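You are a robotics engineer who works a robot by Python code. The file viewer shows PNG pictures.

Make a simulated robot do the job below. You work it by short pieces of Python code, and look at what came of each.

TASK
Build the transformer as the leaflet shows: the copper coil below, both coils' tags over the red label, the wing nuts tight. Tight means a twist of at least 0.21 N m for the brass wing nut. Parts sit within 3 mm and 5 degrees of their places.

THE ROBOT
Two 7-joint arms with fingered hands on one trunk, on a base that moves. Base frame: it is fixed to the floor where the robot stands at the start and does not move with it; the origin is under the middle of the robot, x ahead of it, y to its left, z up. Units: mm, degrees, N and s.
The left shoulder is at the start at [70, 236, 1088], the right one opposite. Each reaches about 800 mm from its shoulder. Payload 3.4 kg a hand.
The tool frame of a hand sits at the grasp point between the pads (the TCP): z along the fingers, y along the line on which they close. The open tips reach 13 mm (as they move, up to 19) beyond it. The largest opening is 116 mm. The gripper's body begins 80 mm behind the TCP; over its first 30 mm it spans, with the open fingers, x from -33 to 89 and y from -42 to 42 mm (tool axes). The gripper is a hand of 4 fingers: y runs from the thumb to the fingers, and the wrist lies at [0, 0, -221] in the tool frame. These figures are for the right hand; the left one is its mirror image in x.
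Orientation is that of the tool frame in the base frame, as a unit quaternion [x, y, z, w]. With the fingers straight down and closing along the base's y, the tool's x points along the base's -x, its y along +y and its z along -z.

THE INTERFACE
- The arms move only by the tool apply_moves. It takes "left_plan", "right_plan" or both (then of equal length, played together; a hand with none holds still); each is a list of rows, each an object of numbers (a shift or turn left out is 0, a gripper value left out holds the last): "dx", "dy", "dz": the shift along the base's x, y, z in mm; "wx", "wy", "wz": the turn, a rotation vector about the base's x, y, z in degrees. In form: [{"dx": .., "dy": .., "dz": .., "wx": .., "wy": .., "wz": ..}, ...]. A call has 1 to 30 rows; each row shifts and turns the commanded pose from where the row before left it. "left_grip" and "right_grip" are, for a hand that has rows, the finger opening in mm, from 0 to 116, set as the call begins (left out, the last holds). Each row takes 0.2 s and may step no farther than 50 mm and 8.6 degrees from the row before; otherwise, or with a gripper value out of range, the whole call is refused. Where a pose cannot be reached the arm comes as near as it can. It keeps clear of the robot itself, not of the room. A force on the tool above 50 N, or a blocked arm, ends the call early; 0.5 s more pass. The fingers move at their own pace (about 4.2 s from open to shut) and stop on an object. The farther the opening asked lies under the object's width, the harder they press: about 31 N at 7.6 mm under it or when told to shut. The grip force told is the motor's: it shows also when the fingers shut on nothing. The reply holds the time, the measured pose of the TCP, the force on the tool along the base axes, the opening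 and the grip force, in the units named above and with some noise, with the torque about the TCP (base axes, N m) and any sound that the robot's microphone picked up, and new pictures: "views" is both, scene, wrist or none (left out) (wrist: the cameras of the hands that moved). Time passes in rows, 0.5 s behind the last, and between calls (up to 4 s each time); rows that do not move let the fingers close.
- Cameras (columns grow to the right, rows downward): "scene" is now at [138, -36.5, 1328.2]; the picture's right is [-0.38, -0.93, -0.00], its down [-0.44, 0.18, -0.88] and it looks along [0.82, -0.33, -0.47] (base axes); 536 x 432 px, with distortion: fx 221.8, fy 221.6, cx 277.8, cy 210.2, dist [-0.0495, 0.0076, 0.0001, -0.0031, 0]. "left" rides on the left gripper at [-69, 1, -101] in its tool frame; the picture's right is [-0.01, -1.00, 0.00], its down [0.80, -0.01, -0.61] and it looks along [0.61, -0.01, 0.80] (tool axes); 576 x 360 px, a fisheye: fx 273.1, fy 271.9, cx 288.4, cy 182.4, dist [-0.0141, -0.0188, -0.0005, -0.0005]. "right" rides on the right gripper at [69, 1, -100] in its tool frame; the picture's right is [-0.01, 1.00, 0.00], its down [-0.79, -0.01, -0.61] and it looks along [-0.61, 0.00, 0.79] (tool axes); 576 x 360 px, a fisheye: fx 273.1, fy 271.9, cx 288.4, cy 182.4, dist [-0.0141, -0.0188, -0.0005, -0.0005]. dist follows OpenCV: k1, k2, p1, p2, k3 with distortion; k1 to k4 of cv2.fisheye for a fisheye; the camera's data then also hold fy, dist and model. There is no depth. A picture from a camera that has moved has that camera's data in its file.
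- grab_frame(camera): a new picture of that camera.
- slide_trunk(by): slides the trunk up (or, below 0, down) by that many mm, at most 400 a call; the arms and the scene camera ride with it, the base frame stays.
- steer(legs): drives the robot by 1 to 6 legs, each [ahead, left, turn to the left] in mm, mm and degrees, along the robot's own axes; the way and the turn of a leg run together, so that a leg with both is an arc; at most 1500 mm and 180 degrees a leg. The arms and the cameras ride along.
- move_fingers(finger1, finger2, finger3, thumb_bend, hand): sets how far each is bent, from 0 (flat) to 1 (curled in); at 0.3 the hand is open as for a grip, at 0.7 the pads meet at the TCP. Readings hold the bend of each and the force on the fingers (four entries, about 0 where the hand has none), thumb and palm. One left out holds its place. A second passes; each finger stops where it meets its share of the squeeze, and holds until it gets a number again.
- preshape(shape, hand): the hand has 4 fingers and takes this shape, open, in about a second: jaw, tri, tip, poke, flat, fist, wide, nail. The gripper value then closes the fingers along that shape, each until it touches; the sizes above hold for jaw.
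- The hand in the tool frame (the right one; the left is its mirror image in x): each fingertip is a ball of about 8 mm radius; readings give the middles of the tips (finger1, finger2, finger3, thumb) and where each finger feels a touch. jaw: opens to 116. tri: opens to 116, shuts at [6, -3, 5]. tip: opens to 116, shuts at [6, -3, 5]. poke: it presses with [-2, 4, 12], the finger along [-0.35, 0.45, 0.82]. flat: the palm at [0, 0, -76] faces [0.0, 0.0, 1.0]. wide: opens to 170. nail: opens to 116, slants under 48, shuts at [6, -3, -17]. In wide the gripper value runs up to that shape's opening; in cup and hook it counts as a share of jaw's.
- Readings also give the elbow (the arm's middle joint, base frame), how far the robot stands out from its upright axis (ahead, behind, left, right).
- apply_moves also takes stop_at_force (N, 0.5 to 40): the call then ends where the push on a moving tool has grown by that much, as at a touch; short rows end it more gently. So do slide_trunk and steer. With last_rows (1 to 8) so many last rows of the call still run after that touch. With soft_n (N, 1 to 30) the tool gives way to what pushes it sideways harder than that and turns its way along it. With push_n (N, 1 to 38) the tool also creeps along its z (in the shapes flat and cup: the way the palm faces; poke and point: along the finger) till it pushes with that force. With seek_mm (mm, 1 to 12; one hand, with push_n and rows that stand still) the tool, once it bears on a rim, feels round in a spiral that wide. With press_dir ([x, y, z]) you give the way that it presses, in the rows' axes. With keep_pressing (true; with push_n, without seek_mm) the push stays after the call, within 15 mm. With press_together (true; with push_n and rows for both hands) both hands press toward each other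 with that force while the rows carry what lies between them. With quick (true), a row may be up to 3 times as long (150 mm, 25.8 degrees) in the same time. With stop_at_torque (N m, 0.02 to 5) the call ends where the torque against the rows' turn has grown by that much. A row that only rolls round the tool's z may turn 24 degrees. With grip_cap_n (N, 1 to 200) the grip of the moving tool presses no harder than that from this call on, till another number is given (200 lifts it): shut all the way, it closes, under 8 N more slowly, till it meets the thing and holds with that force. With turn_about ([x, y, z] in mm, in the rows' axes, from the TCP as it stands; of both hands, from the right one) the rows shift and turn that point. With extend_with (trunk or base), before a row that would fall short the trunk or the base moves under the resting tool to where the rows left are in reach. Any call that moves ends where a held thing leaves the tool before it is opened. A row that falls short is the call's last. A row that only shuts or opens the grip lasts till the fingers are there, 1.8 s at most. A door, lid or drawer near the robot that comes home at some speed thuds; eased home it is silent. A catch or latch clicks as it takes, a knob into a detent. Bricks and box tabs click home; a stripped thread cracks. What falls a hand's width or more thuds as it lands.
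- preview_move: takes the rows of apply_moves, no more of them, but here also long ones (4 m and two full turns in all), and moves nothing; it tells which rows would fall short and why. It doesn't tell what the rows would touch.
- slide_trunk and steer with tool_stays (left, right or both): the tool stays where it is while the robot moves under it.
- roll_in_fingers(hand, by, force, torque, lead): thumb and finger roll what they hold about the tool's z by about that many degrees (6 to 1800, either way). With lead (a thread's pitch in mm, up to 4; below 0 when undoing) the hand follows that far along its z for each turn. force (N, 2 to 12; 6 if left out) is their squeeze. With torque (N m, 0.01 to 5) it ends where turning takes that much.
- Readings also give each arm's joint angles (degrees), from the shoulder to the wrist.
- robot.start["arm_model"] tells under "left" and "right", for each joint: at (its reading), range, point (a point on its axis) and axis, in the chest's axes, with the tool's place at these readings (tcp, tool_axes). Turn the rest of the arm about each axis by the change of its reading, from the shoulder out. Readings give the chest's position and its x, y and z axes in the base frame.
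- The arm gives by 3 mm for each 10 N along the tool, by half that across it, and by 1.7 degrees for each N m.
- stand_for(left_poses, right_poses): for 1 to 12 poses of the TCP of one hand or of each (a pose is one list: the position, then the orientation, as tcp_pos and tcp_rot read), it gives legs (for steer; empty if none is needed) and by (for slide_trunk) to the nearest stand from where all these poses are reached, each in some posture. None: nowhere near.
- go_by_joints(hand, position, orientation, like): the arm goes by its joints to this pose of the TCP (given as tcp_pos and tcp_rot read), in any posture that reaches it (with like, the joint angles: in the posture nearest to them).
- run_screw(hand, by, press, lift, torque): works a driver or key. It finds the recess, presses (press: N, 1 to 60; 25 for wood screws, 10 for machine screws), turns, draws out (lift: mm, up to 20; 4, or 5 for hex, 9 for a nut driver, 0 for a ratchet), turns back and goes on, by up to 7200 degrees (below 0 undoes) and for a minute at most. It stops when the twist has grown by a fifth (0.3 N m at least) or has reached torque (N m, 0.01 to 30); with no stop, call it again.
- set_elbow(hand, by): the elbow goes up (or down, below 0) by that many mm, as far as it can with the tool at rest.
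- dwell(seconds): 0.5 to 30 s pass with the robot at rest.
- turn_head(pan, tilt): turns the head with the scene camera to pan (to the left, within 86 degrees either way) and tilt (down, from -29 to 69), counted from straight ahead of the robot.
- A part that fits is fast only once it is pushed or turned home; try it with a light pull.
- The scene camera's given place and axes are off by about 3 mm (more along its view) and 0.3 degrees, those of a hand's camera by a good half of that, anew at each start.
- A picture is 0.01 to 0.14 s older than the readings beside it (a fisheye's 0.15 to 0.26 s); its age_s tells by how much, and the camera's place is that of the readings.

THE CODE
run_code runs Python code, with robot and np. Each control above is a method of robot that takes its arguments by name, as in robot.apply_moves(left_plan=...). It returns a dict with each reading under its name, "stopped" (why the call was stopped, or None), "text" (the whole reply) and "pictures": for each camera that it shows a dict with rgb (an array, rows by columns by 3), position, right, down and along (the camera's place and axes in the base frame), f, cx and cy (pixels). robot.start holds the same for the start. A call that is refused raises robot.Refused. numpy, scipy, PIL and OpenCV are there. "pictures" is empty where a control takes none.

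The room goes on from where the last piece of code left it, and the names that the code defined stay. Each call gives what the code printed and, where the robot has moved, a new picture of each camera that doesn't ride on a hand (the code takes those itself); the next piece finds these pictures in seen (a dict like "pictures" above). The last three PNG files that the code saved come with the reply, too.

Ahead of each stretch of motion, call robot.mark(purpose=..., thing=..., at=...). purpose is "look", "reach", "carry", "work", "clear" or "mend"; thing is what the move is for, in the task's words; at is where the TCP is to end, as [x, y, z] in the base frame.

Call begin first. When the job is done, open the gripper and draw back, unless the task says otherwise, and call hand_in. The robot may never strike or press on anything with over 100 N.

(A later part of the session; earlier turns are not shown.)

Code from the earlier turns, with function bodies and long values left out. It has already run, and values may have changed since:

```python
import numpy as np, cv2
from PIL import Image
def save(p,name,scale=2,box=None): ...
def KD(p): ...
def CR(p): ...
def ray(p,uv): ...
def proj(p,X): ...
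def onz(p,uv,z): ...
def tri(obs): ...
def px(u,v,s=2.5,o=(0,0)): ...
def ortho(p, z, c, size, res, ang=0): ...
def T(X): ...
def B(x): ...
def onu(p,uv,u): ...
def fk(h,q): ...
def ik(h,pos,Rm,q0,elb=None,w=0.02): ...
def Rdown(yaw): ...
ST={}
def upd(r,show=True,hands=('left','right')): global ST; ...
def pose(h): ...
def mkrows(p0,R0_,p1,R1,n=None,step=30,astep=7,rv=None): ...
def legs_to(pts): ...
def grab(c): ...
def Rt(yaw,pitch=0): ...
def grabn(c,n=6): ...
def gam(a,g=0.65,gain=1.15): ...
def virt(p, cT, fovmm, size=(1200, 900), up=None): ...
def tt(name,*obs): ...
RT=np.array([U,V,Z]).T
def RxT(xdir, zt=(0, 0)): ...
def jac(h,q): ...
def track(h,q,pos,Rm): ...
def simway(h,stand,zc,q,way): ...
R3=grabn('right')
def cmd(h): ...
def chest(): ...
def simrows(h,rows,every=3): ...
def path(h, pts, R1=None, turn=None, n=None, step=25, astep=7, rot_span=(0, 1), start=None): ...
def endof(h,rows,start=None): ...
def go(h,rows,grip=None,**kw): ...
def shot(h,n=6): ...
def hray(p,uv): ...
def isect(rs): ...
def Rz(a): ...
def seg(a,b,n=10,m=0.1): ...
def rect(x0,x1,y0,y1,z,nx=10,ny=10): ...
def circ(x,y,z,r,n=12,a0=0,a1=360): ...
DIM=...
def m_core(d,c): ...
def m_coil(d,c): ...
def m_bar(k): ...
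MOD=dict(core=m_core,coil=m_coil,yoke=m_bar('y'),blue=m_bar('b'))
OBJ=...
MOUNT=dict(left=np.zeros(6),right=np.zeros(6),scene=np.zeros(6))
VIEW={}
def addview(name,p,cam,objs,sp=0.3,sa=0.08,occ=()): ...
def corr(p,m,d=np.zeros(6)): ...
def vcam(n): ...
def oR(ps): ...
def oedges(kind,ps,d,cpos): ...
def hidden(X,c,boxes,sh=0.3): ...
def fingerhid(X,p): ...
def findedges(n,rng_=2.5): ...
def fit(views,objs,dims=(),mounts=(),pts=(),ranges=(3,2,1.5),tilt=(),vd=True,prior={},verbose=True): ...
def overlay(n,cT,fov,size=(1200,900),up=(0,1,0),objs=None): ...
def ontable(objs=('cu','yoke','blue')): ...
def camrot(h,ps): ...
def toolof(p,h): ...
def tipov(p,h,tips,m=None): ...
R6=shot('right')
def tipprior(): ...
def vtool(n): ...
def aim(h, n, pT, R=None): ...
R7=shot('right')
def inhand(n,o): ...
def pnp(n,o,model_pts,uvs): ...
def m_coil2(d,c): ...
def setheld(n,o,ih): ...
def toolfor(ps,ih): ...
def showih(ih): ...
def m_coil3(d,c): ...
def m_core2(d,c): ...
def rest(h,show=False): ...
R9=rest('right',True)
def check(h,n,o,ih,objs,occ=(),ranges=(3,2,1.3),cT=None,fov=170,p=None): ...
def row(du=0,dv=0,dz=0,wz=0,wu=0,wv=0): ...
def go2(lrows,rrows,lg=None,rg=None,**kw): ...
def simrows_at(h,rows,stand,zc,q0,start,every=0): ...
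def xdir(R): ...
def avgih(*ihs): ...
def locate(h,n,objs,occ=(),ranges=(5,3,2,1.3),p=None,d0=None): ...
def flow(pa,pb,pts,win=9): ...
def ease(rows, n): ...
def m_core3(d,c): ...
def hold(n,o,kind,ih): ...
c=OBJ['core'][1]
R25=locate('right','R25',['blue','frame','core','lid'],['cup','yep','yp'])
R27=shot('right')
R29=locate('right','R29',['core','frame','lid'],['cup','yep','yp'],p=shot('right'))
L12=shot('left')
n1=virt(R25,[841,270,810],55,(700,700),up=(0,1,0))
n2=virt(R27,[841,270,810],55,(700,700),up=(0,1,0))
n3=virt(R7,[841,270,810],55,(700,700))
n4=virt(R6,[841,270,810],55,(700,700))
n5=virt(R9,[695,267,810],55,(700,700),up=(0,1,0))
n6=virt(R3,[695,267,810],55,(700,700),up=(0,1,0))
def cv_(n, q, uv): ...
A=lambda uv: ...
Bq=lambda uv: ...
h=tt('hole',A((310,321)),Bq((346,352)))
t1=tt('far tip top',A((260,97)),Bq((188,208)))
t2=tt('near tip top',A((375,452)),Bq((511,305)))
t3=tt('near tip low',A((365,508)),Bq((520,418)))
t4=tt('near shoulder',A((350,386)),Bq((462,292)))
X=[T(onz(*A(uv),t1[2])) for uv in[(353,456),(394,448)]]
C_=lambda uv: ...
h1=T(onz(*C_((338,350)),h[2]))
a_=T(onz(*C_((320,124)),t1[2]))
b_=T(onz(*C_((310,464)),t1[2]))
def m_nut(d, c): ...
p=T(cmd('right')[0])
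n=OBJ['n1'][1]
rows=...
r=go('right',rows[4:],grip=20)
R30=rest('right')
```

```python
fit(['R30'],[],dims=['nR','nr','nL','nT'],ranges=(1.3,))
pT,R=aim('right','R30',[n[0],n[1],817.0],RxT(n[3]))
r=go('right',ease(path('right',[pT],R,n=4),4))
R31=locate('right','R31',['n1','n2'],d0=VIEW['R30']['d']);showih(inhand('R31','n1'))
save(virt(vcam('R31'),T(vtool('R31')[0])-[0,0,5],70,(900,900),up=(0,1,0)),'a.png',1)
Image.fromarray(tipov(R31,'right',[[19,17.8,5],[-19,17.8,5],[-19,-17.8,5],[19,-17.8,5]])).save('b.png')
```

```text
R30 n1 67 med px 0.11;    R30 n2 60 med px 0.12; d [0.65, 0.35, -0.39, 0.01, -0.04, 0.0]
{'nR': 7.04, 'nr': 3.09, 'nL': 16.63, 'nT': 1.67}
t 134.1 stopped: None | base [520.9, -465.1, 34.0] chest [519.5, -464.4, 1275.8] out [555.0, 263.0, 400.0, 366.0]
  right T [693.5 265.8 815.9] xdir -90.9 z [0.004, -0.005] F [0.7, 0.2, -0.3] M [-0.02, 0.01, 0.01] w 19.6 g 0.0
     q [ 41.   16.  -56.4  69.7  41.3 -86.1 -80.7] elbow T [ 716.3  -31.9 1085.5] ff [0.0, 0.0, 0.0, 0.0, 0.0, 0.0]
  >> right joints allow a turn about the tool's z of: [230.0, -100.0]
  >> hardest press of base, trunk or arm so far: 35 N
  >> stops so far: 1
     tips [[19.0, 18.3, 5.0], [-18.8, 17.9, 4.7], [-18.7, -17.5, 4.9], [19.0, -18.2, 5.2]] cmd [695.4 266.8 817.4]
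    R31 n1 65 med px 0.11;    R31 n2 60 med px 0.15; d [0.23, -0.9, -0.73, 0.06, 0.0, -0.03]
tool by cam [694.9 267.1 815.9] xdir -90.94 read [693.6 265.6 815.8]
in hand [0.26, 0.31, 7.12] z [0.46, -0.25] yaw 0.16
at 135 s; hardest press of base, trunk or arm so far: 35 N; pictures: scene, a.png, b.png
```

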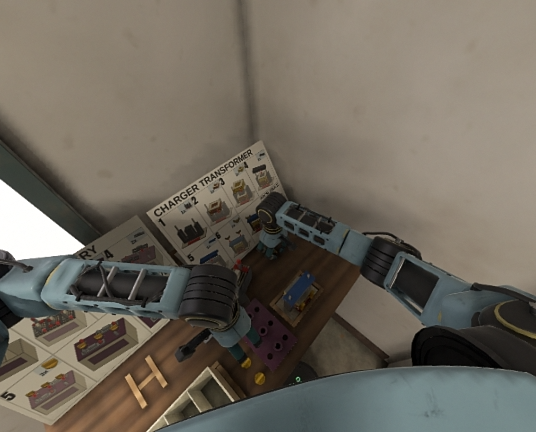

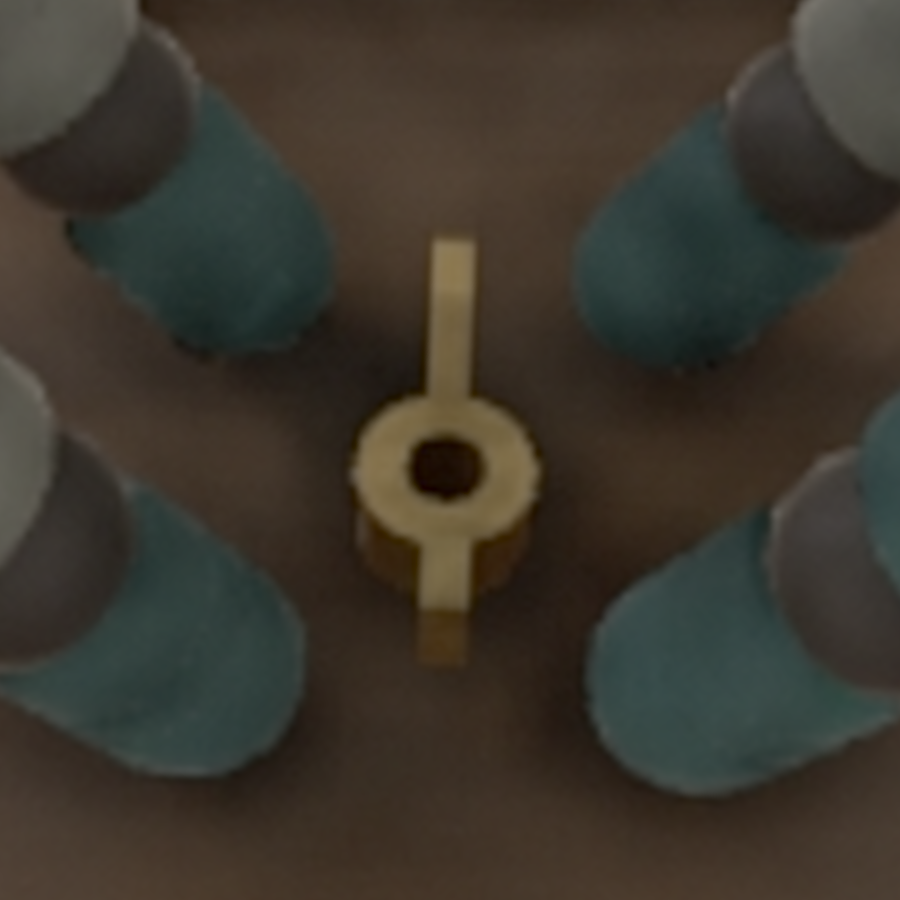

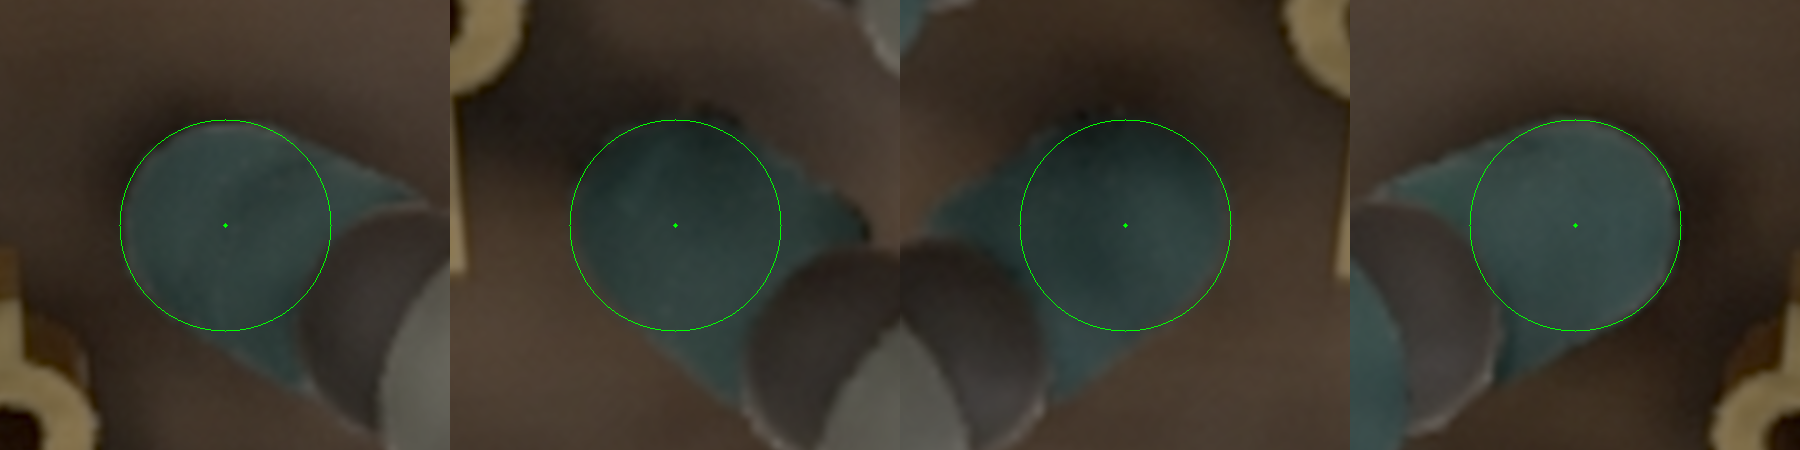

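```python
r=go('right',[row()],grip=0,grip_cap_n=6)
R32=rest('right',True)
def tview(p,h='right',fov=60,size=(700,700),dz=8):
    o,R=toolof(p,h);return virt(corr(p,MOUNT[h]),T(o+R[:,2]*dz),fov,size,up=RT.T@-R[:,0])['rgb']
Image.fromarray(tview(R32,size=(900,900))).save('a.png')
```

```text
t 136.1 stopped: None | base [520.9, -465.1, 34.0] chest [519.6, -464.6, 1275.8] out [551.0, 263.0, 400.0, 366.0]
  right T [693.6 265.6 815.8] xdir -90.9 z [0.004, -0.005] F [0.8, -0.4, 0.4] M [0.0, 0.01, 0.0] w 0.0 g 6.0
     q [ 41.   16.  -56.4  69.7  41.3 -86.  -80.6] elbow T [ 716.3  -31.9 1085.5] ff [4.9, 5.4, 5.4, 0.0, 4.8, 0.0]
  >> right_touch: [[16.0, 1.7, 4.2], [-17.5, 1.3, 3.7], [-17.5, -2.1, 4.1], [15.9, -1.4, 4.7]]
  >> right joints allow a turn about the tool's z of: [230.0, -100.0]
  >> hardest press of base, trunk or arm so far: 35 N
  >> stops so far: 1
     tips [[19.7, 7.1, 3.7], [-19.4, 7.5, 3.5], [-19.0, -6.9, 3.3], [19.2, -5.6, 3.4]] cmd [695.4 266.8 817.4]
t 136.6 stopped: None | base [520.9, -465.1, 34.0] chest [519.5, -464.6, 1275.8] out [551.0, 263.0, 400.0, 366.0]
  right T [693.6 265.6 815.8] xdir -90.9 z [0.004, -0.005] F [0.2, 1.0, 0.5] M [-0.01, -0.03, 0.05] w 0.0 g 6.1
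     q [ 41.   16.  -56.4  69.7  41.3 -86.  -80.6] elbow T [ 716.3  -31.9 1085.5] ff [4.7, 5.5, 5.4, 0.1, 4.5, 0.1]
  >> right_touch: [[16.0, 2.4, 4.0], [-18.0, 1.1, 3.5], [-16.2, -1.4, 4.1], [15.7, -0.9, 3.9]]
  >> hardest press of base, trunk or arm so far: 35 N
  >> stops so far: 1
at 137 s; hardest press of base, trunk or arm so far: 35 N; pictures: scene, a.png
```

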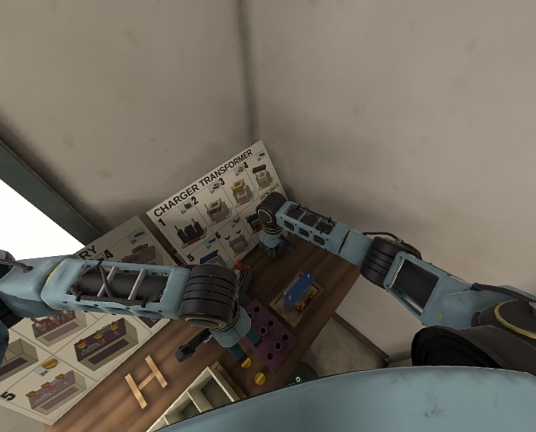

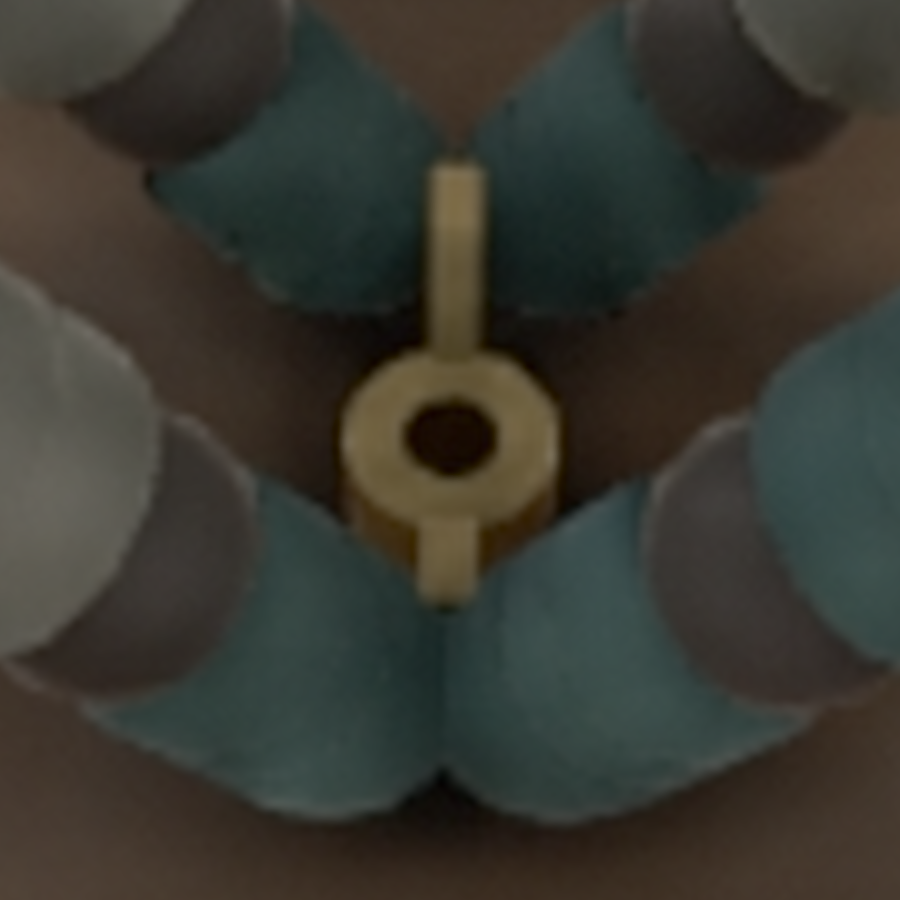

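```python
OBJ['nh']=['nut',OBJ['n1'][1].copy()]
def nutinhand(nm,p,ih):
    addview(nm,p,'right',['nh']);setheld(nm,'nh',ih);fit([nm],['nh'],tilt=['nh'],vd=False,ranges=(3,2,1.3),verbose=False,prior={'nh':(OBJ['nh'][1].copy(),[2,2,.5,5,3,2])});o=inhand(nm,'nh');showih(o);return o
IHN=nutinhand('R32',R32,inhand('R31','n1'))
SL=c[:3]+Rz(c[3])@[-DIM['s'],0,DIM['sH']];SR=c[:3]+Rz(c[3])@[DIM['s'],0,DIM['sH']];print(SL,SR)
robot.mark(purpose="carry",thing="first wing nut",at=B(SL+[0,0,15]).tolist())
r=go('right',[row(dz=2),row(dz=3),row(dz=4)]);assert r['stopped'] is None
R33=shot('right');IH2=nutinhand('R33',R33,IHN)
assert np.linalg.norm(IH2[0]-IHN[0])<1 and min(r['right_finger forces'][:3])>2
pT,R=toolfor(np.r_[SL+[0,0,5+DIM['nH']],20,0,0],(IHN[0],np.diag([1,-1,-1.])));p=T(cmd('right')[0]);print(pT)
rows=ease(path('right',[[p[0],p[1]-10,930],[660,170,975],[pT[0],pT[1],975],[pT[0],pT[1],945],pT],R,n=40,rot_span=(.05,.9)),20)
assert simrows('right',rows,3)<830
r=go('right',rows);assert r['stopped'] is None
R34=rest('right',True);IH2=nutinhand('R34',R34,IHN)
locate('right','R34',['core','frame','lid','yep','bp'],['cup','yp'],p=R34);setheld('R34','nh',IH2);print('nut rel stud',OBJ['nh'][1]-np.r_[SL,0,0,0])
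Image.fromarray(overlay('R34',SL+[20,0,0],170,(1300,1000),objs=['core','frame','lid','yep','bp','nh'])).save('a.png')
L13=shot('left');save(virt(L13,SL+[0,0,5],70,(900,900)),'b.png',1)
```

```text
in hand [-0.35, -0.01, 6.99] z [3.81, 0.11] yaw 1.4
[588.2 107.1 900. ] [668.1 107.3 900. ]
t 137.7 stopped: None | base [520.9, -465.1, 34.0] chest [519.5, -464.6, 1275.8] out [551.0, 263.0, 400.0, 369.0]
  right T [694.3 267.6 825.2] xdir -90.9 z [0.004, -0.005] F [-0.5, -0.3, 0.1] M [-0.01, 0.0, -0.04] w 0.0 g 6.1
     q [ 41.4  16.5 -56.   71.4  41.6 -87.5 -80.1] elbow T [ 716.5  -33.8 1083.8] ff [4.7, 5.3, 5.5, 0.0, 4.6, 0.0]
  >> right_touch: [[15.8, 2.3, 4.1], [-17.2, 0.6, 3.9], [-17.4, -2.1, 3.5], [16.3, -0.5, 4.0]]
  >> right joints allow a turn about the tool's z of: [220.0, -100.0]
  >> hardest press of base, trunk or arm so far: 35 N
  >> stops so far: 1
     tips [[19.7, 7.1, 3.7], [-19.4, 7.5, 3.5], [-19.0, -6.9, 3.3], [19.2, -5.6, 3.4]] cmd [695.4 266.8 826.4]
in hand [-0.42, -0.02, 7.01] z [2.52, 0.37] yaw 1.36
[588.6 107.2 920.5]
   sim 0 [692. 265. 833.] [ 41.  17. -56.  72.  42. -88. -80.] err 0 elbow [ 720.  -36. 1086.]
   sim 3 [689. 255. 871.] [ 43.  21. -57.  82.  46. -93. -90.] err 0 elbow [ 737.  -45. 1095.]
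   sim 6 [678. 231. 912.] [  45.   27.  -58.   95.   51.  -98. -105.] err 0 elbow [ 759.  -62. 1107.]
   sim 9 [658. 197. 941.] [  46.   33.  -60.  107.   56. -101. -120.] err 0 elbow [ 777.  -81. 1117.]
   sim 12 [631. 159. 958.] [  46.   38.  -62.  119.   59. -103. -134.] err 0 elbow [ 788.  -98. 1125.]
   sim 15 [600. 122. 957.] [  45.   41.  -67.  128.   59. -102. -148.] err 0 elbow [ 793. -110. 1127.]
   sim 18 [585. 106. 927.] [  43.   42.  -72.  129.   54.  -98. -154.] err 0 elbow [ 790. -120. 1119.]
   sim 19 [585. 106. 922.] [  42.   42.  -73.  129.   53.  -98. -154.] err 0 elbow [ 789. -121. 1118.]
t 142.2 stopped: None | base [520.9, -465.1, 34.0] chest [519.9, -465.3, 1276.7] out [391.0, 263.0, 399.0, 466.0]
  right T [587.5 106.9 922.5] xdir 20.2 z [-0.001, 0.004] F [0.8, 0.8, 0.1] M [-0.01, 0.02, -0.02] w 0.0 g 5.7
     q [  45.2   42.   -75.   129.1   54.1  -96.6 -152.5] elbow T [ 795.5 -119.2 1126.5] ff [4.1, 5.5, 5.5, 0.0, 4.4, 0.0]
  >> right_touch: [[16.4, 1.8, 4.1], [-17.3, 0.8, 3.9], [-17.4, -1.6, 4.1], [16.0, -1.0, 5.5]]
  >> right joints allow a turn about the tool's z of: [340.0, -20.0]
  >> hardest press of base, trunk or arm so far: 35 N
  >> stops so far: 1
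     tips [[19.7, 7.1, 3.7], [-19.4, 7.5, 3.5], [-19.0, -6.9, 3.3], [17.9, -7.2, 5.5]] cmd [588.6 107.2 920.5]
t 142.7 stopped: None | base [520.9, -465.1, 34.0] chest [519.9, -465.3, 1276.7] out [391.0, 263.0, 399.0, 466.0]
  right T [587.5 107.  922.2] xdir 20.2 z [-0.001, 0.004] F [-0.8, -0.4, -0.2] M [0.01, -0.01, 0.01] w 0.0 g 6.2
     q [  45.2   42.   -75.1  129.    54.   -96.6 -152.5] elbow T [ 795.5 -119.2 1126.5] ff [4.1, 5.5, 5.5, 0.1, 4.7, 0.0]
  >> right_touch: [[16.0, 1.6, 4.1], [-17.3, 1.1, 3.2], [-17.0, -2.2, 3.4], [16.3, -1.0, 5.0]]
  >> hardest press of base, trunk or arm so far: 35 N
  >> stops so far: 1
in hand [-0.56, -0.03, 6.96] z [3.65, 0.27] yaw 1.58
    R34 core 8 med px 0.14;    R34 frame 37 med px 0.12;    R34 lid 17 med px 0.15;    R34 yep 49 med px 0.24;    R34 bp 42 med px 0.41; d [0.13, 0.82, 1.11, -0.12, 0.13, 0.08]
tool by cam [587.6 108.1 921.6] xdir 20.27 read [587.5 107.  922.2]
nut rel stud [-1.1  0.8 14.6 18.7 -1.   3.6]
at 143 s; hardest press of base, trunk or arm so far: 35 N; pictures: scene, a.png, b.png
```

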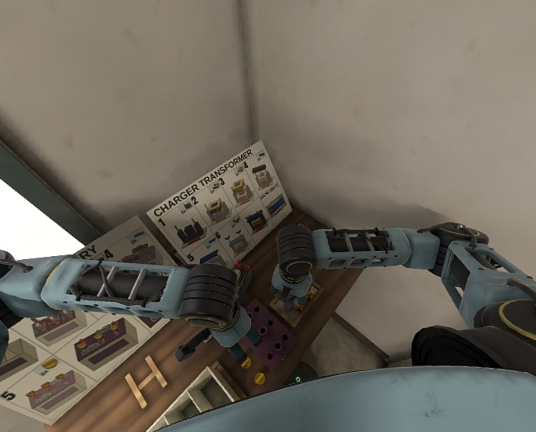

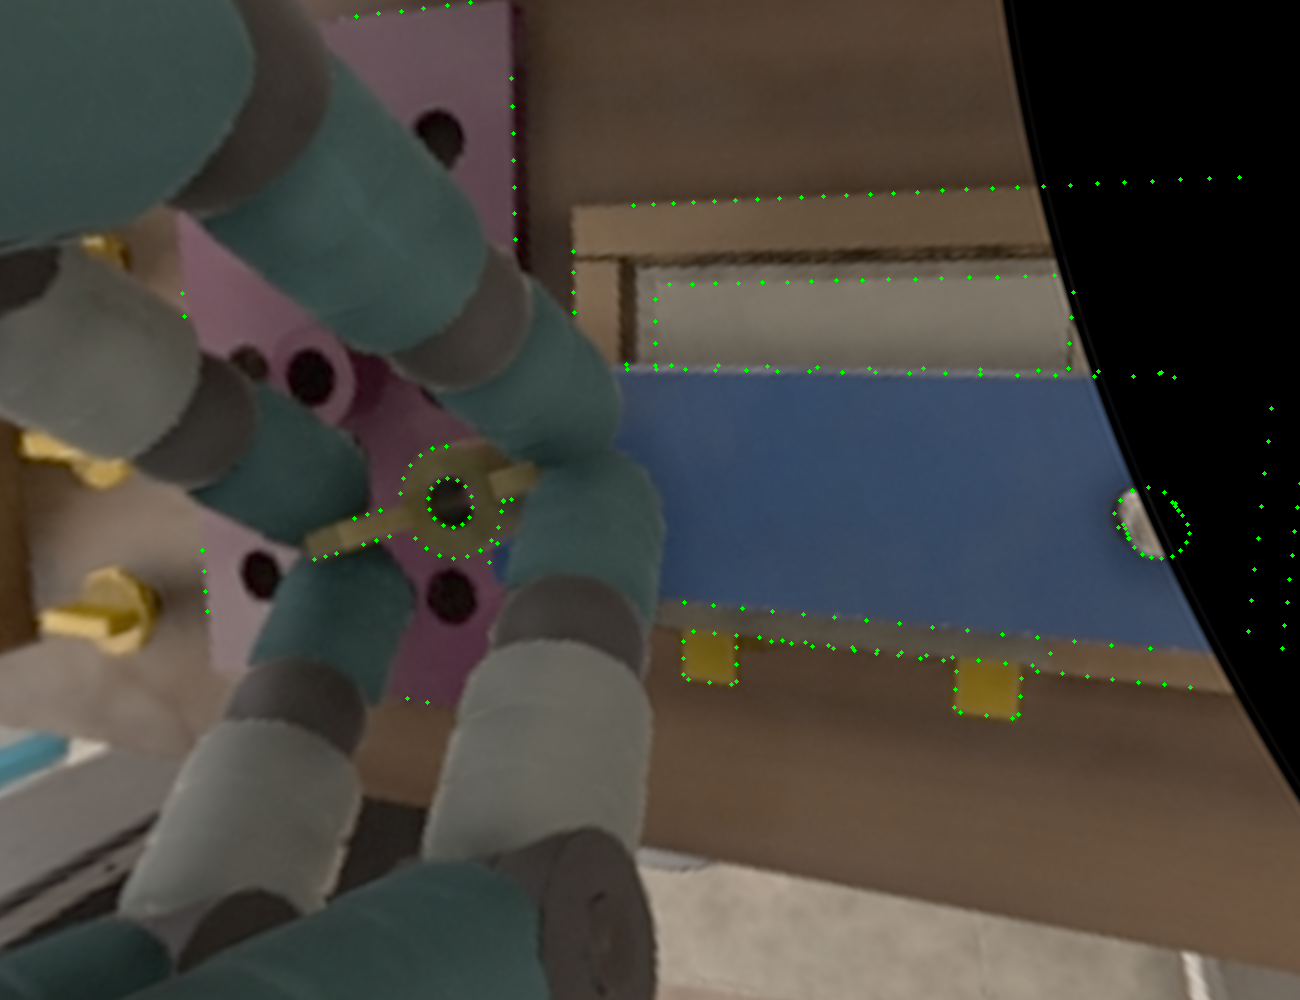

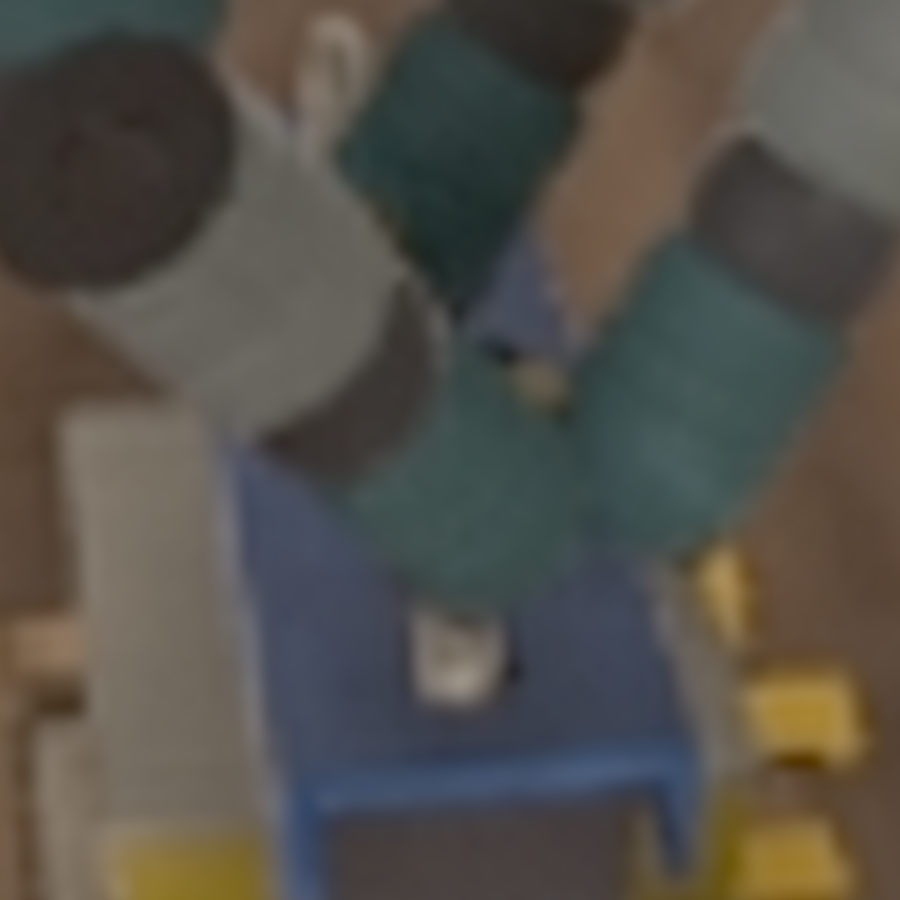

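```python
def nutinhand(nm,p,ih):
    q={k:v for k,v in p.items() if k!='tips'};MOD['nut2']=lambda d,c_:(lambda E,Bx:(E[E[:,2]>-1],Bx))(*m_nut(d,c_));OBJ['nh'][0]='nut2'
    addview(nm+'n',q,'right',['nh']);setheld(nm+'n','nh',ih);fit([nm+'n'],['nh'],tilt=['nh'],vd=False,ranges=(2.5,1.5,1.2),verbose=False,prior={'nh':(OBJ['nh'][1].copy(),[2,2,.4,5,3,3])});o=inhand(nm+'n','nh');showih(o);return o
I0=inhand('R31','n1');nutinhand('R31',R31,I0);IHN=nutinhand('R32',R32,I0);IH2=nutinhand('R34',R34,IHN)
def nutrel(nm,ih,S):
    setheld(nm,'nh',ih);ps=OBJ['nh'][1];e=T(B(ps[:3])-oR(ps)[:,2]*DIM['nH'])-S;print('nut bottom rel stud tip',np.round(e,2).tolist(),'tilt',np.round(ps[4:],1));return e
e=nutrel('R34',IH2,SL)
r=go('right',[row(-e[0]/2,-e[1]/2,-(e[2]-2.2)/2)]*2)
LM=['core','frame','lid','yep'];OC=['cup','yp','bp']
R35=locate('right','R35',LM,OC);IH2=nutinhand('R35',R35,IHN);e=nutrel('R35',IH2,SL)
```

```text
in hand [0.26, 0.32, 7.09] z [0.6, -0.31] yaw 0.28
in hand [-0.39, -0.02, 7.0] z [0.44, 0.22] yaw 1.23
in hand [-0.55, -0.07, 6.99] z [1.94, -0.09] yaw 1.07
nut bottom rel stud tip [-1.41, 0.77, 6.1] tilt [-0.7  1.8]
t 143.6 stopped: None | base [520.9, -465.1, 34.0] chest [520.0, -465.4, 1276.7] out [391.0, 263.0, 399.0, 467.0]
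  right T [589.  106.  917.5] xdir 20.2 z [-0.001, 0.004] F [0.4, 1.1, -0.3] M [-0.01, 0.01, -0.01] w 0.0 g 5.8
     q [  44.8   42.5  -75.4  128.6   53.5  -95.8 -153. ] elbow T [ 796.5 -119.8 1125.3] ff [4.1, 5.5, 5.5, 0.1, 4.4, 0.0]
  >> right_touch: [[15.5, 2.3, 4.3], [-16.7, -0.1, 3.6], [-16.9, -2.2, 4.1], [15.9, -1.3, 5.4]]
  >> right joints allow a turn about the tool's z of: [340.0, -20.0]
  >> hardest press of base, trunk or arm so far: 35 N
  >> stops so far: 1
     tips [[19.7, 7.1, 3.7], [-19.4, 7.5, 3.5], [-19.0, -6.9, 3.3], [17.9, -7.2, 5.5]] cmd [590.  106.4 916.6]
    R35 core 12 med px 0.21;    R35 frame 37 med px 0.08;    R35 lid 16 med px 0.18;    R35 yep 45 med px 0.19; d [0.51, -0.25, -0.29, -0.03, 0.03, 0.03]
tool by cam [589.4 106.9 916.6] xdir 20.29 read [588.6 106.1 917.4]
in hand [-0.49, -0.06, 6.98] z [1.75, -0.25] yaw 1.06
nut bottom rel stud tip [0.43, -0.37, 1.03] tilt [-0.7  1.5]
at 144 s; hardest press of base, trunk or arm so far: 35 N; pictures: scene
```

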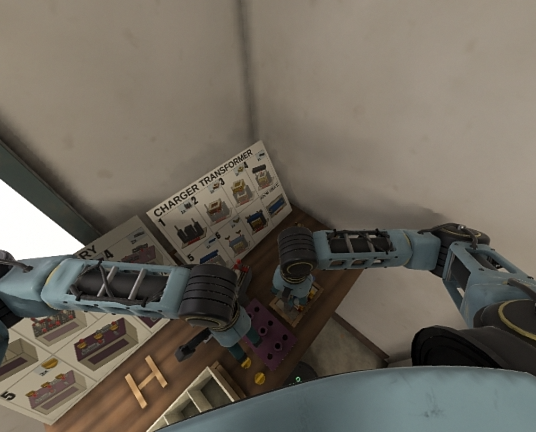

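```python
r=go('right',[row(-.4,.35,-.4)]+[row(dz=-.5)]*11,stop_at_force=2.5)
R36=locate('right','R36',LM,OC);IH2=nutinhand('R36',R36,IHN);e=nutrel('R36',IH2,SL);print(ST['right_force'],ST['right_finger forces'],ST['right_touch'])
Image.fromarray(np.hstack([tview(R35),tview(R36)])).save('a.png')
```

```text
t 146.8 stopped: None | base [520.9, -465.1, 34.0] chest [519.9, -465.3, 1276.7] out [391.0, 263.0, 399.0, 467.0]
  right T [589.1 107.4 911.7] xdir 20.2 z [-0.001, 0.004] F [0.6, -0.2, -0.1] M [-0.02, 0.02, -0.01] w 0.0 g 5.5
     q [  44.4   42.3  -76.   128.1   52.7  -95.1 -153.2] elbow T [ 794.  -120.4 1124. ] ff [4.4, 5.4, 5.6, 0.1, 4.7, 0.0]
  >> right_touch: [[16.2, 1.9, 4.1], [-16.8, 2.0, 3.8], [-17.4, -2.3, 4.1], [15.8, -1.3, 5.1]]
  >> right joints allow a turn about the tool's z of: [350.0, -20.0]
  >> hardest press of base, trunk or arm so far: 35 N
  >> stops so far: 1
     tips [[19.7, 7.1, 3.7], [-19.4, 7.5, 3.5], [-19.0, -6.9, 3.3], [17.9, -7.2, 5.5]] cmd [589.6 106.7 910.7]
    R36 core 16 med px 0.18;    R36 frame 35 med px 0.08;    R36 lid 16 med px 0.17;    R36 yep 44 med px 0.18; d [0.51, -1.11, -0.65, -0.03, 0.08, -0.02]
tool by cam [589.1 107.  910.9] xdir 20.28 read [589.  107.5 911.3]
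in hand [-0.34, -0.02, 6.94] z [1.7, -0.17] yaw 1.26
nut bottom rel stud tip [0.35, -0.23, -4.62] tilt [-0.6  1.5]
[0.5, -0.8, -0.1] [4.3, 5.5, 5.5, 0.0, 4.7, 0.1] [[15.8, 2.5, 3.6], [-17.3, 0.9, 5.3], [-17.6, -1.1, 3.5], [15.8, -0.8, 4.6]]
at 147 s; hardest press of base, trunk or arm so far: 35 N; pictures: scene, a.png
```

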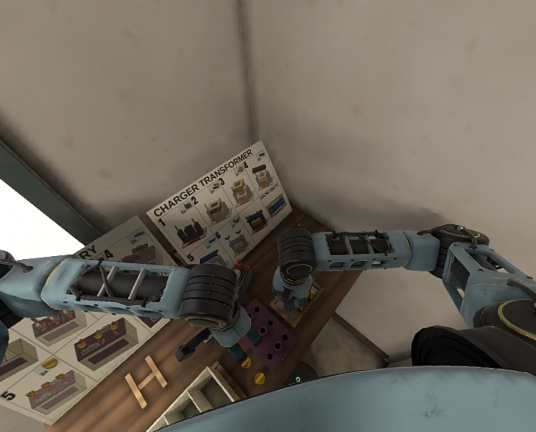

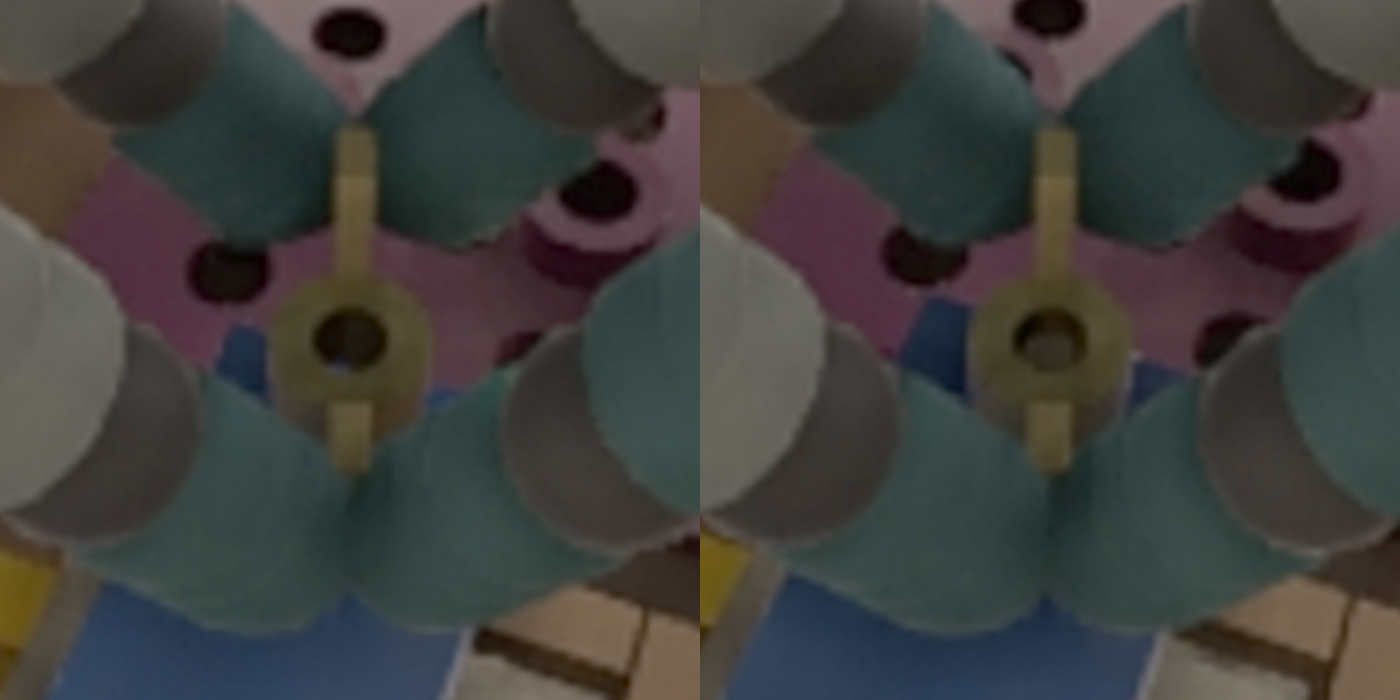

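```python
r=go('right',[row(-.15,.1,-.6)]*2+[row(dz=-.6)]*14,stop_at_force=2.5)
R37=locate('right','R37',LM,OC);IH2=nutinhand('R37',R37,IHN);e=nutrel('R37',IH2,SL);print(ST['right_force'],ST['right_finger forces'],ST['right_touch'])
Image.fromarray(np.hstack([tview(R36),tview(R37)])).save('a.png')
```

```text
t 149.7 stopped: stopped in row 10 (right hand): the force on the tool changed by as much as was asked; the commanded pose now lies on the row's line, as far along as the tool got | base [520.9, -465.1, 34.0] chest [519.7, -465.1, 1276.7] out [391.0, 263.0, 400.0, 466.0]
  right T [588.  106.3 906.9] xdir 20.2 z [-0.001, 0.004] F [-1.2, -0.1, -1.7] M [-0.01, -0.02, 0.02] w 0.0 g 6.4
     q [  44.    42.2  -76.5  127.4   52.   -94.4 -153.4] elbow T [ 793.9 -122.2 1120.9] ff [4.5, 5.3, 5.1, 0.1, 4.4, 0.0]
  >> right_touch: [[15.7, 1.8, 3.7], [-16.5, 1.3, 4.8], [-17.3, -2.1, 3.0], [16.0, -1.2, 4.5]]
  >> right joints allow a turn about the tool's z of: [350.0, -20.0]
  >> hardest press of base, trunk or arm so far: 35 N
  >> stops so far: 1
  >> stopped in row 10 (right hand): the force on the tool changed by as much as was asked; the commanded pose now lies on the row's line, as far along as the tool got
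     tips [[19.7, 7.1, 3.7], [-19.4, 7.5, 3.5], [-19.0, -6.9, 3.3], [18.0, -5.1, 3.8]] cmd [588.  106.3 906.9]
    R37 core 18 med px 0.25;    R37 frame 26 med px 0.09;    R37 lid 15 med px 0.21;    R37 yep 45 med px 0.24; d [1.39, 0.35, -0.06, 0.02, 0.05, 0.02]
tool by cam [588.6 107.2 905.8] xdir 20.31 read [588.1 106.3 906.8]
in hand [-0.4, -0.06, 6.94] z [-0.51, -0.29] yaw 1.14
nut bottom rel stud tip [0.08, 0.04, -9.64] tilt [ 0.1 -0.6]
[-0.7, 0.3, -1.8] [4.2, 5.4, 5.2, 0.1, 4.2, 0.0] [[14.0, 2.3, 4.2], [-17.7, 0.7, 3.8], [-16.8, -2.0, 3.5], [15.7, -0.5, 3.5]]
at 150 s; hardest press of base, trunk or arm so far: 35 N; pictures: scene, a.png
```

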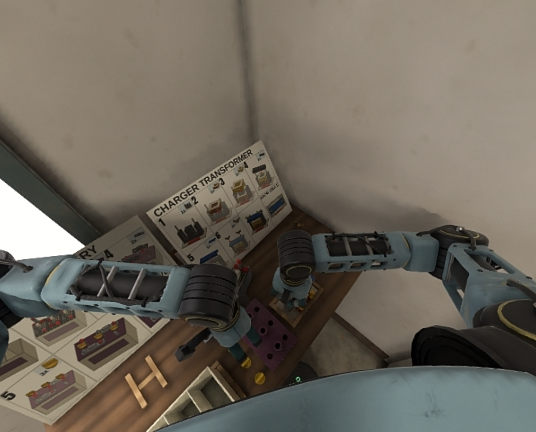

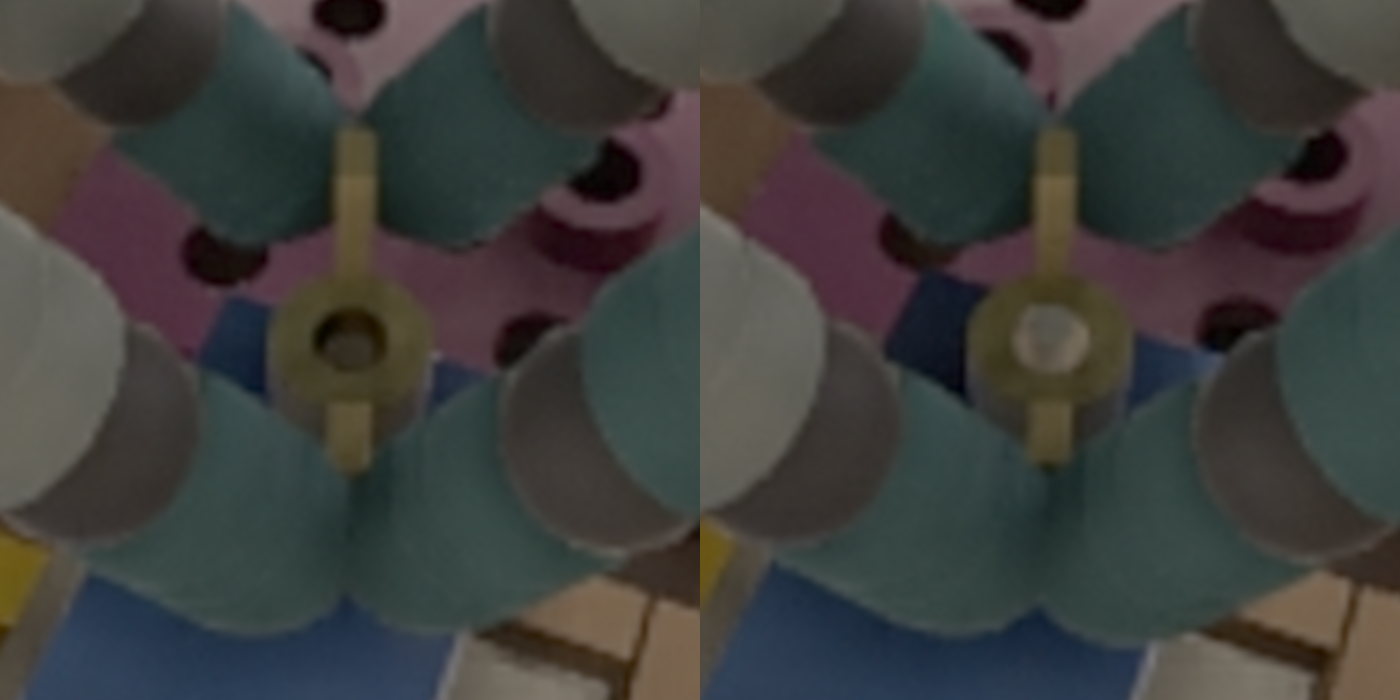

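```python
robot.mark(purpose="work",thing="first wing nut",at=B(SL+[0,0,2]).tolist())
def turnrows(a,step):
    n=int(np.ceil(abs(a)/step));return [row(wz=a/n)]*n
r=go('right',[row(dz=-.9)]+turnrows(-318,16),stop_at_torque=0.1)
def locate2(nm,ih,S):
    p=rest('right');addview(nm,p,'right',LM,sp=1,sa=.15,occ=OC);fit([nm],[],ranges=(4,2.5,1.3));print('tool by cam',T(vtool(nm)[0]),'F',ST['right_force'],'M',ST['right_torque'])
    i2=nutinhand(nm,p,ih);return p,i2,nutrel(nm,i2,S)
R38,IH2,e=locate2('R38',IHN,SL)
Image.fromarray(np.hstack([tview(R37),tview(R38)])).save('a.png')
```

```text
t 155.0 stopped: None | base [520.9, -465.1, 34.0] chest [519.0, -464.0, 1276.0] out [406.0, 263.0, 400.0, 428.0]
  right T [588.3 108.3 904.8] xdir 62.1 z [-0.001, 0.001] F [-0.5, 1.7, 1.4] M [0.01, 0.0, 0.02] w 0.0 g 5.8
     q [  15.9   30.4  -49.4  127.    34.  -110.1  147.1] elbow T [ 717.2 -160.2 1045.5] ff [3.5, 5.7, 5.5, 0.0, 6.0, 0.1]
  >> right_touch: [[16.2, 0.6, 4.1], [-17.1, 0.9, 4.2], [-18.1, -1.8, 4.1], [14.8, -2.9, 4.0]]
  >> right joints allow a turn about the tool's z of: [30.0, -350.0]
  >> hardest press of base, trunk or arm so far: 35 N
  >> stops so far: 1
     tips [[19.4, 6.0, 3.9], [-19.4, 7.5, 3.5], [-18.4, -7.7, 4.0], [19.1, -6.7, 3.5]] cmd [588.1 106.3 905.9]
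    R38 core 43 med px 0.25;    R38 frame 35 med px 0.14;    R38 lid 36 med px 0.32;    R38 yep 44 med px 0.16; d [0.39, -1.28, -0.56, -0.06, 0.01, 0.12]
tool by cam [588.9 106.9 904.6] F [-0.4, 1.5, 1.0] M [0.02, 0.01, 0.01]
in hand [-0.81, -0.65, 6.93] z [0.34, 0.11] yaw -0.91
nut bottom rel stud tip [-0.33, -0.61, -10.91] tilt [-0.2  0.3]
at 156 s; hardest press of base, trunk or arm so far: 35 N; pictures: scene, a.png
```

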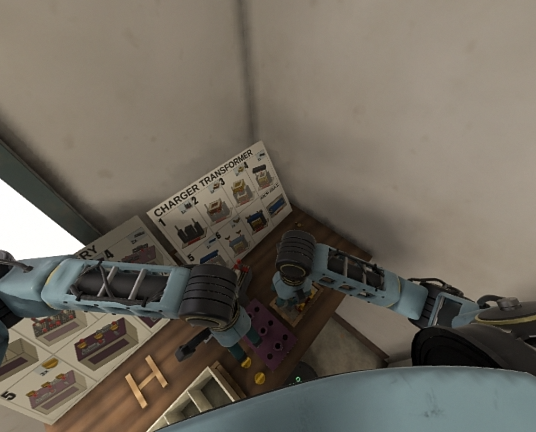

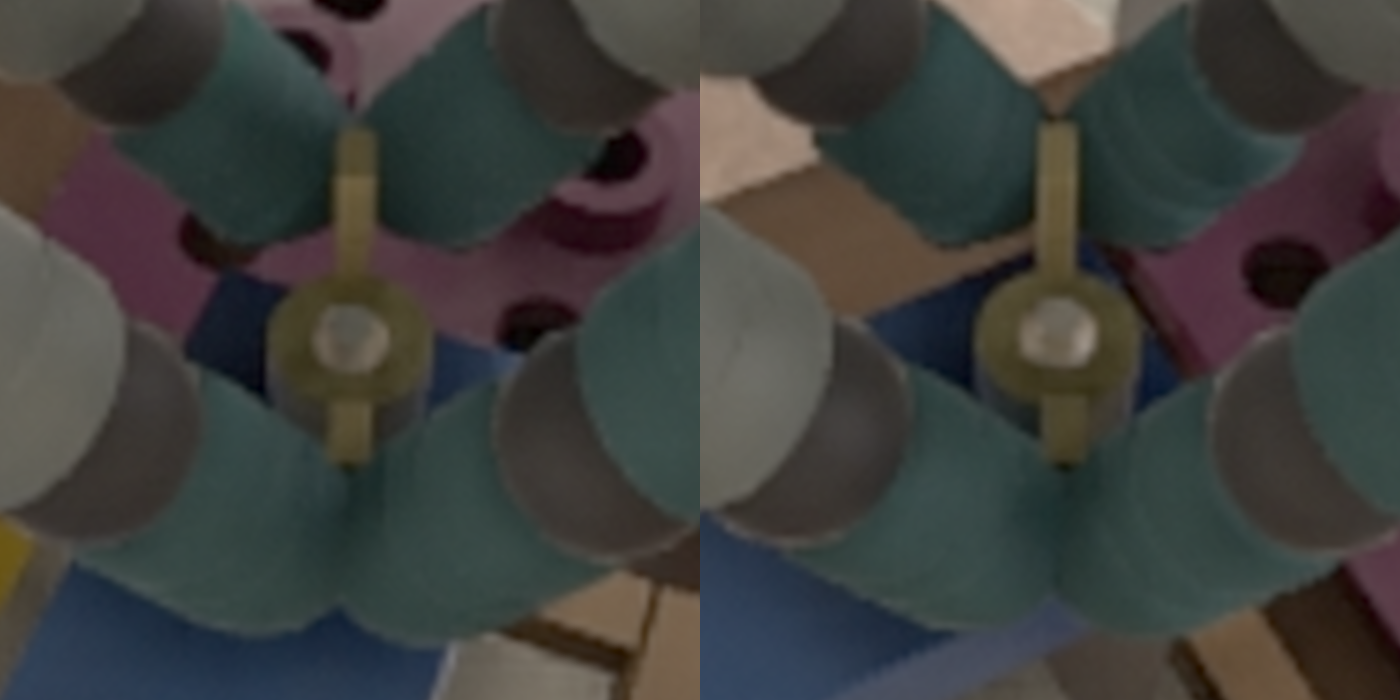

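```python
def regrip(back,cap,nm,S,dz=-.6):
    r=go('right',[row()],grip=26)
    r=go('right',turnrows(back,23.5));assert r['stopped'] is None
    assert T(r['right_elbow'])[0]<845
    p=rest('right');addview(nm,p,'right',LM,sp=1,sa=.15,occ=OC);fit([nm],[],ranges=(4,2.5,1.3),verbose=False)
    o=T(vtool(nm)[0]);d=S-o;print('tool',o,'to stud',d[:2]);assert np.abs(d[:2]).max()<3
    r=go('right',[row(d[0],d[1],dz)],grip=0,grip_cap_n=cap)
    return p
p=regrip(345,10,'R39',SL,dz=0)
R40=rest('right',True)
Image.fromarray(np.hstack([tview(p),tview(R40)])).save('a.png')
```

```text
t 156.8 stopped: None | base [520.9, -465.1, 34.0] chest [518.3, -464.6, 1276.8] out [405.0, 263.0, 399.0, 429.0]
  right T [590.8 106.8 904.4] xdir 62.2 z [-0.003, 0.0] F [-0.1, 0.0, -0.4] M [0.02, 0.0, 0.01] w 27.1 g 0.1
     q [  15.9   30.5  -49.5  127.    34.  -110.1  147. ] elbow T [ 718.9 -160.  1046.1] ff [0.1, 0.0, 0.0, 0.0, 0.0, 0.0]
  >> right joints allow a turn about the tool's z of: [30.0, -350.0]
  >> hardest press of base, trunk or arm so far: 35 N
  >> stops so far: 1
     tips [[19.5, 20.6, 3.8], [-18.7, 20.3, 5.7], [-18.9, -21.2, 5.5], [18.8, -21.1, 4.5]] cmd [588.1 106.3 905.9]
t 160.4 stopped: None | base [520.9, -465.1, 34.0] chest [518.8, -464.5, 1276.3] out [405.0, 263.0, 399.0, 465.0]
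  right T [589.1 106.  904.8] xdir 47.3 z [-0.0, -0.003] F [-0.4, 0.5, -0.6] M [0.0, -0.01, -0.01] w 27.2 g 0.2
     q [  70.7   42.1 -102.5  127.1   62.8  -79.2 -170.9] elbow T [ 817.4  -80.4 1198. ] ff [0.0, 0.0, 0.1, 0.0, 0.0, 0.0]
  >> right joints allow a turn about the tool's z of: [360.0, 0.0]
  >> hardest press of base, trunk or arm so far: 35 N
  >> stops so far: 1
     tips [[19.5, 20.6, 3.8], [-18.7, 20.3, 5.7], [-18.9, -21.2, 5.5], [18.8, -21.1, 4.5]] cmd [588.1 106.3 905.9]
tool [588.6 106.5 904.8] to stud [-0.3  0.5]
t 163.1 stopped: None | base [520.9, -465.1, 34.0] chest [520.0, -464.2, 1275.9] out [406.0, 263.0, 399.0, 464.0]
  right T [587.8 108.6 905. ] xdir 47.2 z [-0.001, -0.006] F [1.7, 0.1, 0.0] M [-0.01, -0.02, -0.02] w 2.6 g 6.4
     q [  70.7   42.  -102.5  126.9   62.9  -79.2 -170.7] elbow T [ 820.9  -78.3 1196.7] ff [4.3, 8.8, 7.0, 0.0, 7.8, 0.1]
  >> right_touch: [[16.4, -1.8, 1.7], [-16.9, 5.6, 4.2], [-16.4, 2.9, 4.0], [15.1, -4.6, 3.4]]
  >> right joints allow a turn about the tool's z of: [360.0, 0.0]
  >> hardest press of base, trunk or arm so far: 35 N
  >> stops so far: 1
     tips [[18.9, 2.6, 2.2], [-19.0, 10.3, 4.5], [-19.0, -2.5, 3.8], [20.5, -8.0, 3.4]] cmd [587.8 106.8 905.9]
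t 163.6 stopped: None | base [520.9, -465.1, 34.0] chest [520.1, -464.1, 1275.9] out [406.0, 263.0, 399.0, 464.0]
  right T [587.8 108.6 905. ] xdir 47.2 z [-0.001, -0.006] F [1.3, 1.0, 0.4] M [0.01, 0.02, -0.02] w 2.8 g 6.6
     q [  70.7   42.  -102.5  126.9   62.9  -79.2 -170.8] elbow T [ 820.9  -78.3 1196.7] ff [3.0, 7.3, 5.9, 0.0, 6.7, 0.1]
  >> right_touch: [[15.5, -1.9, 1.8], [-16.2, 5.6, 3.8], [-17.1, 2.4, 3.3], [14.2, -5.3, 3.5]]
  >> hardest press of base, trunk or arm so far: 35 N
  >> stops so far: 1
at 164 s; hardest press of base, trunk or arm so far: 35 N; pictures: scene, a.png
```

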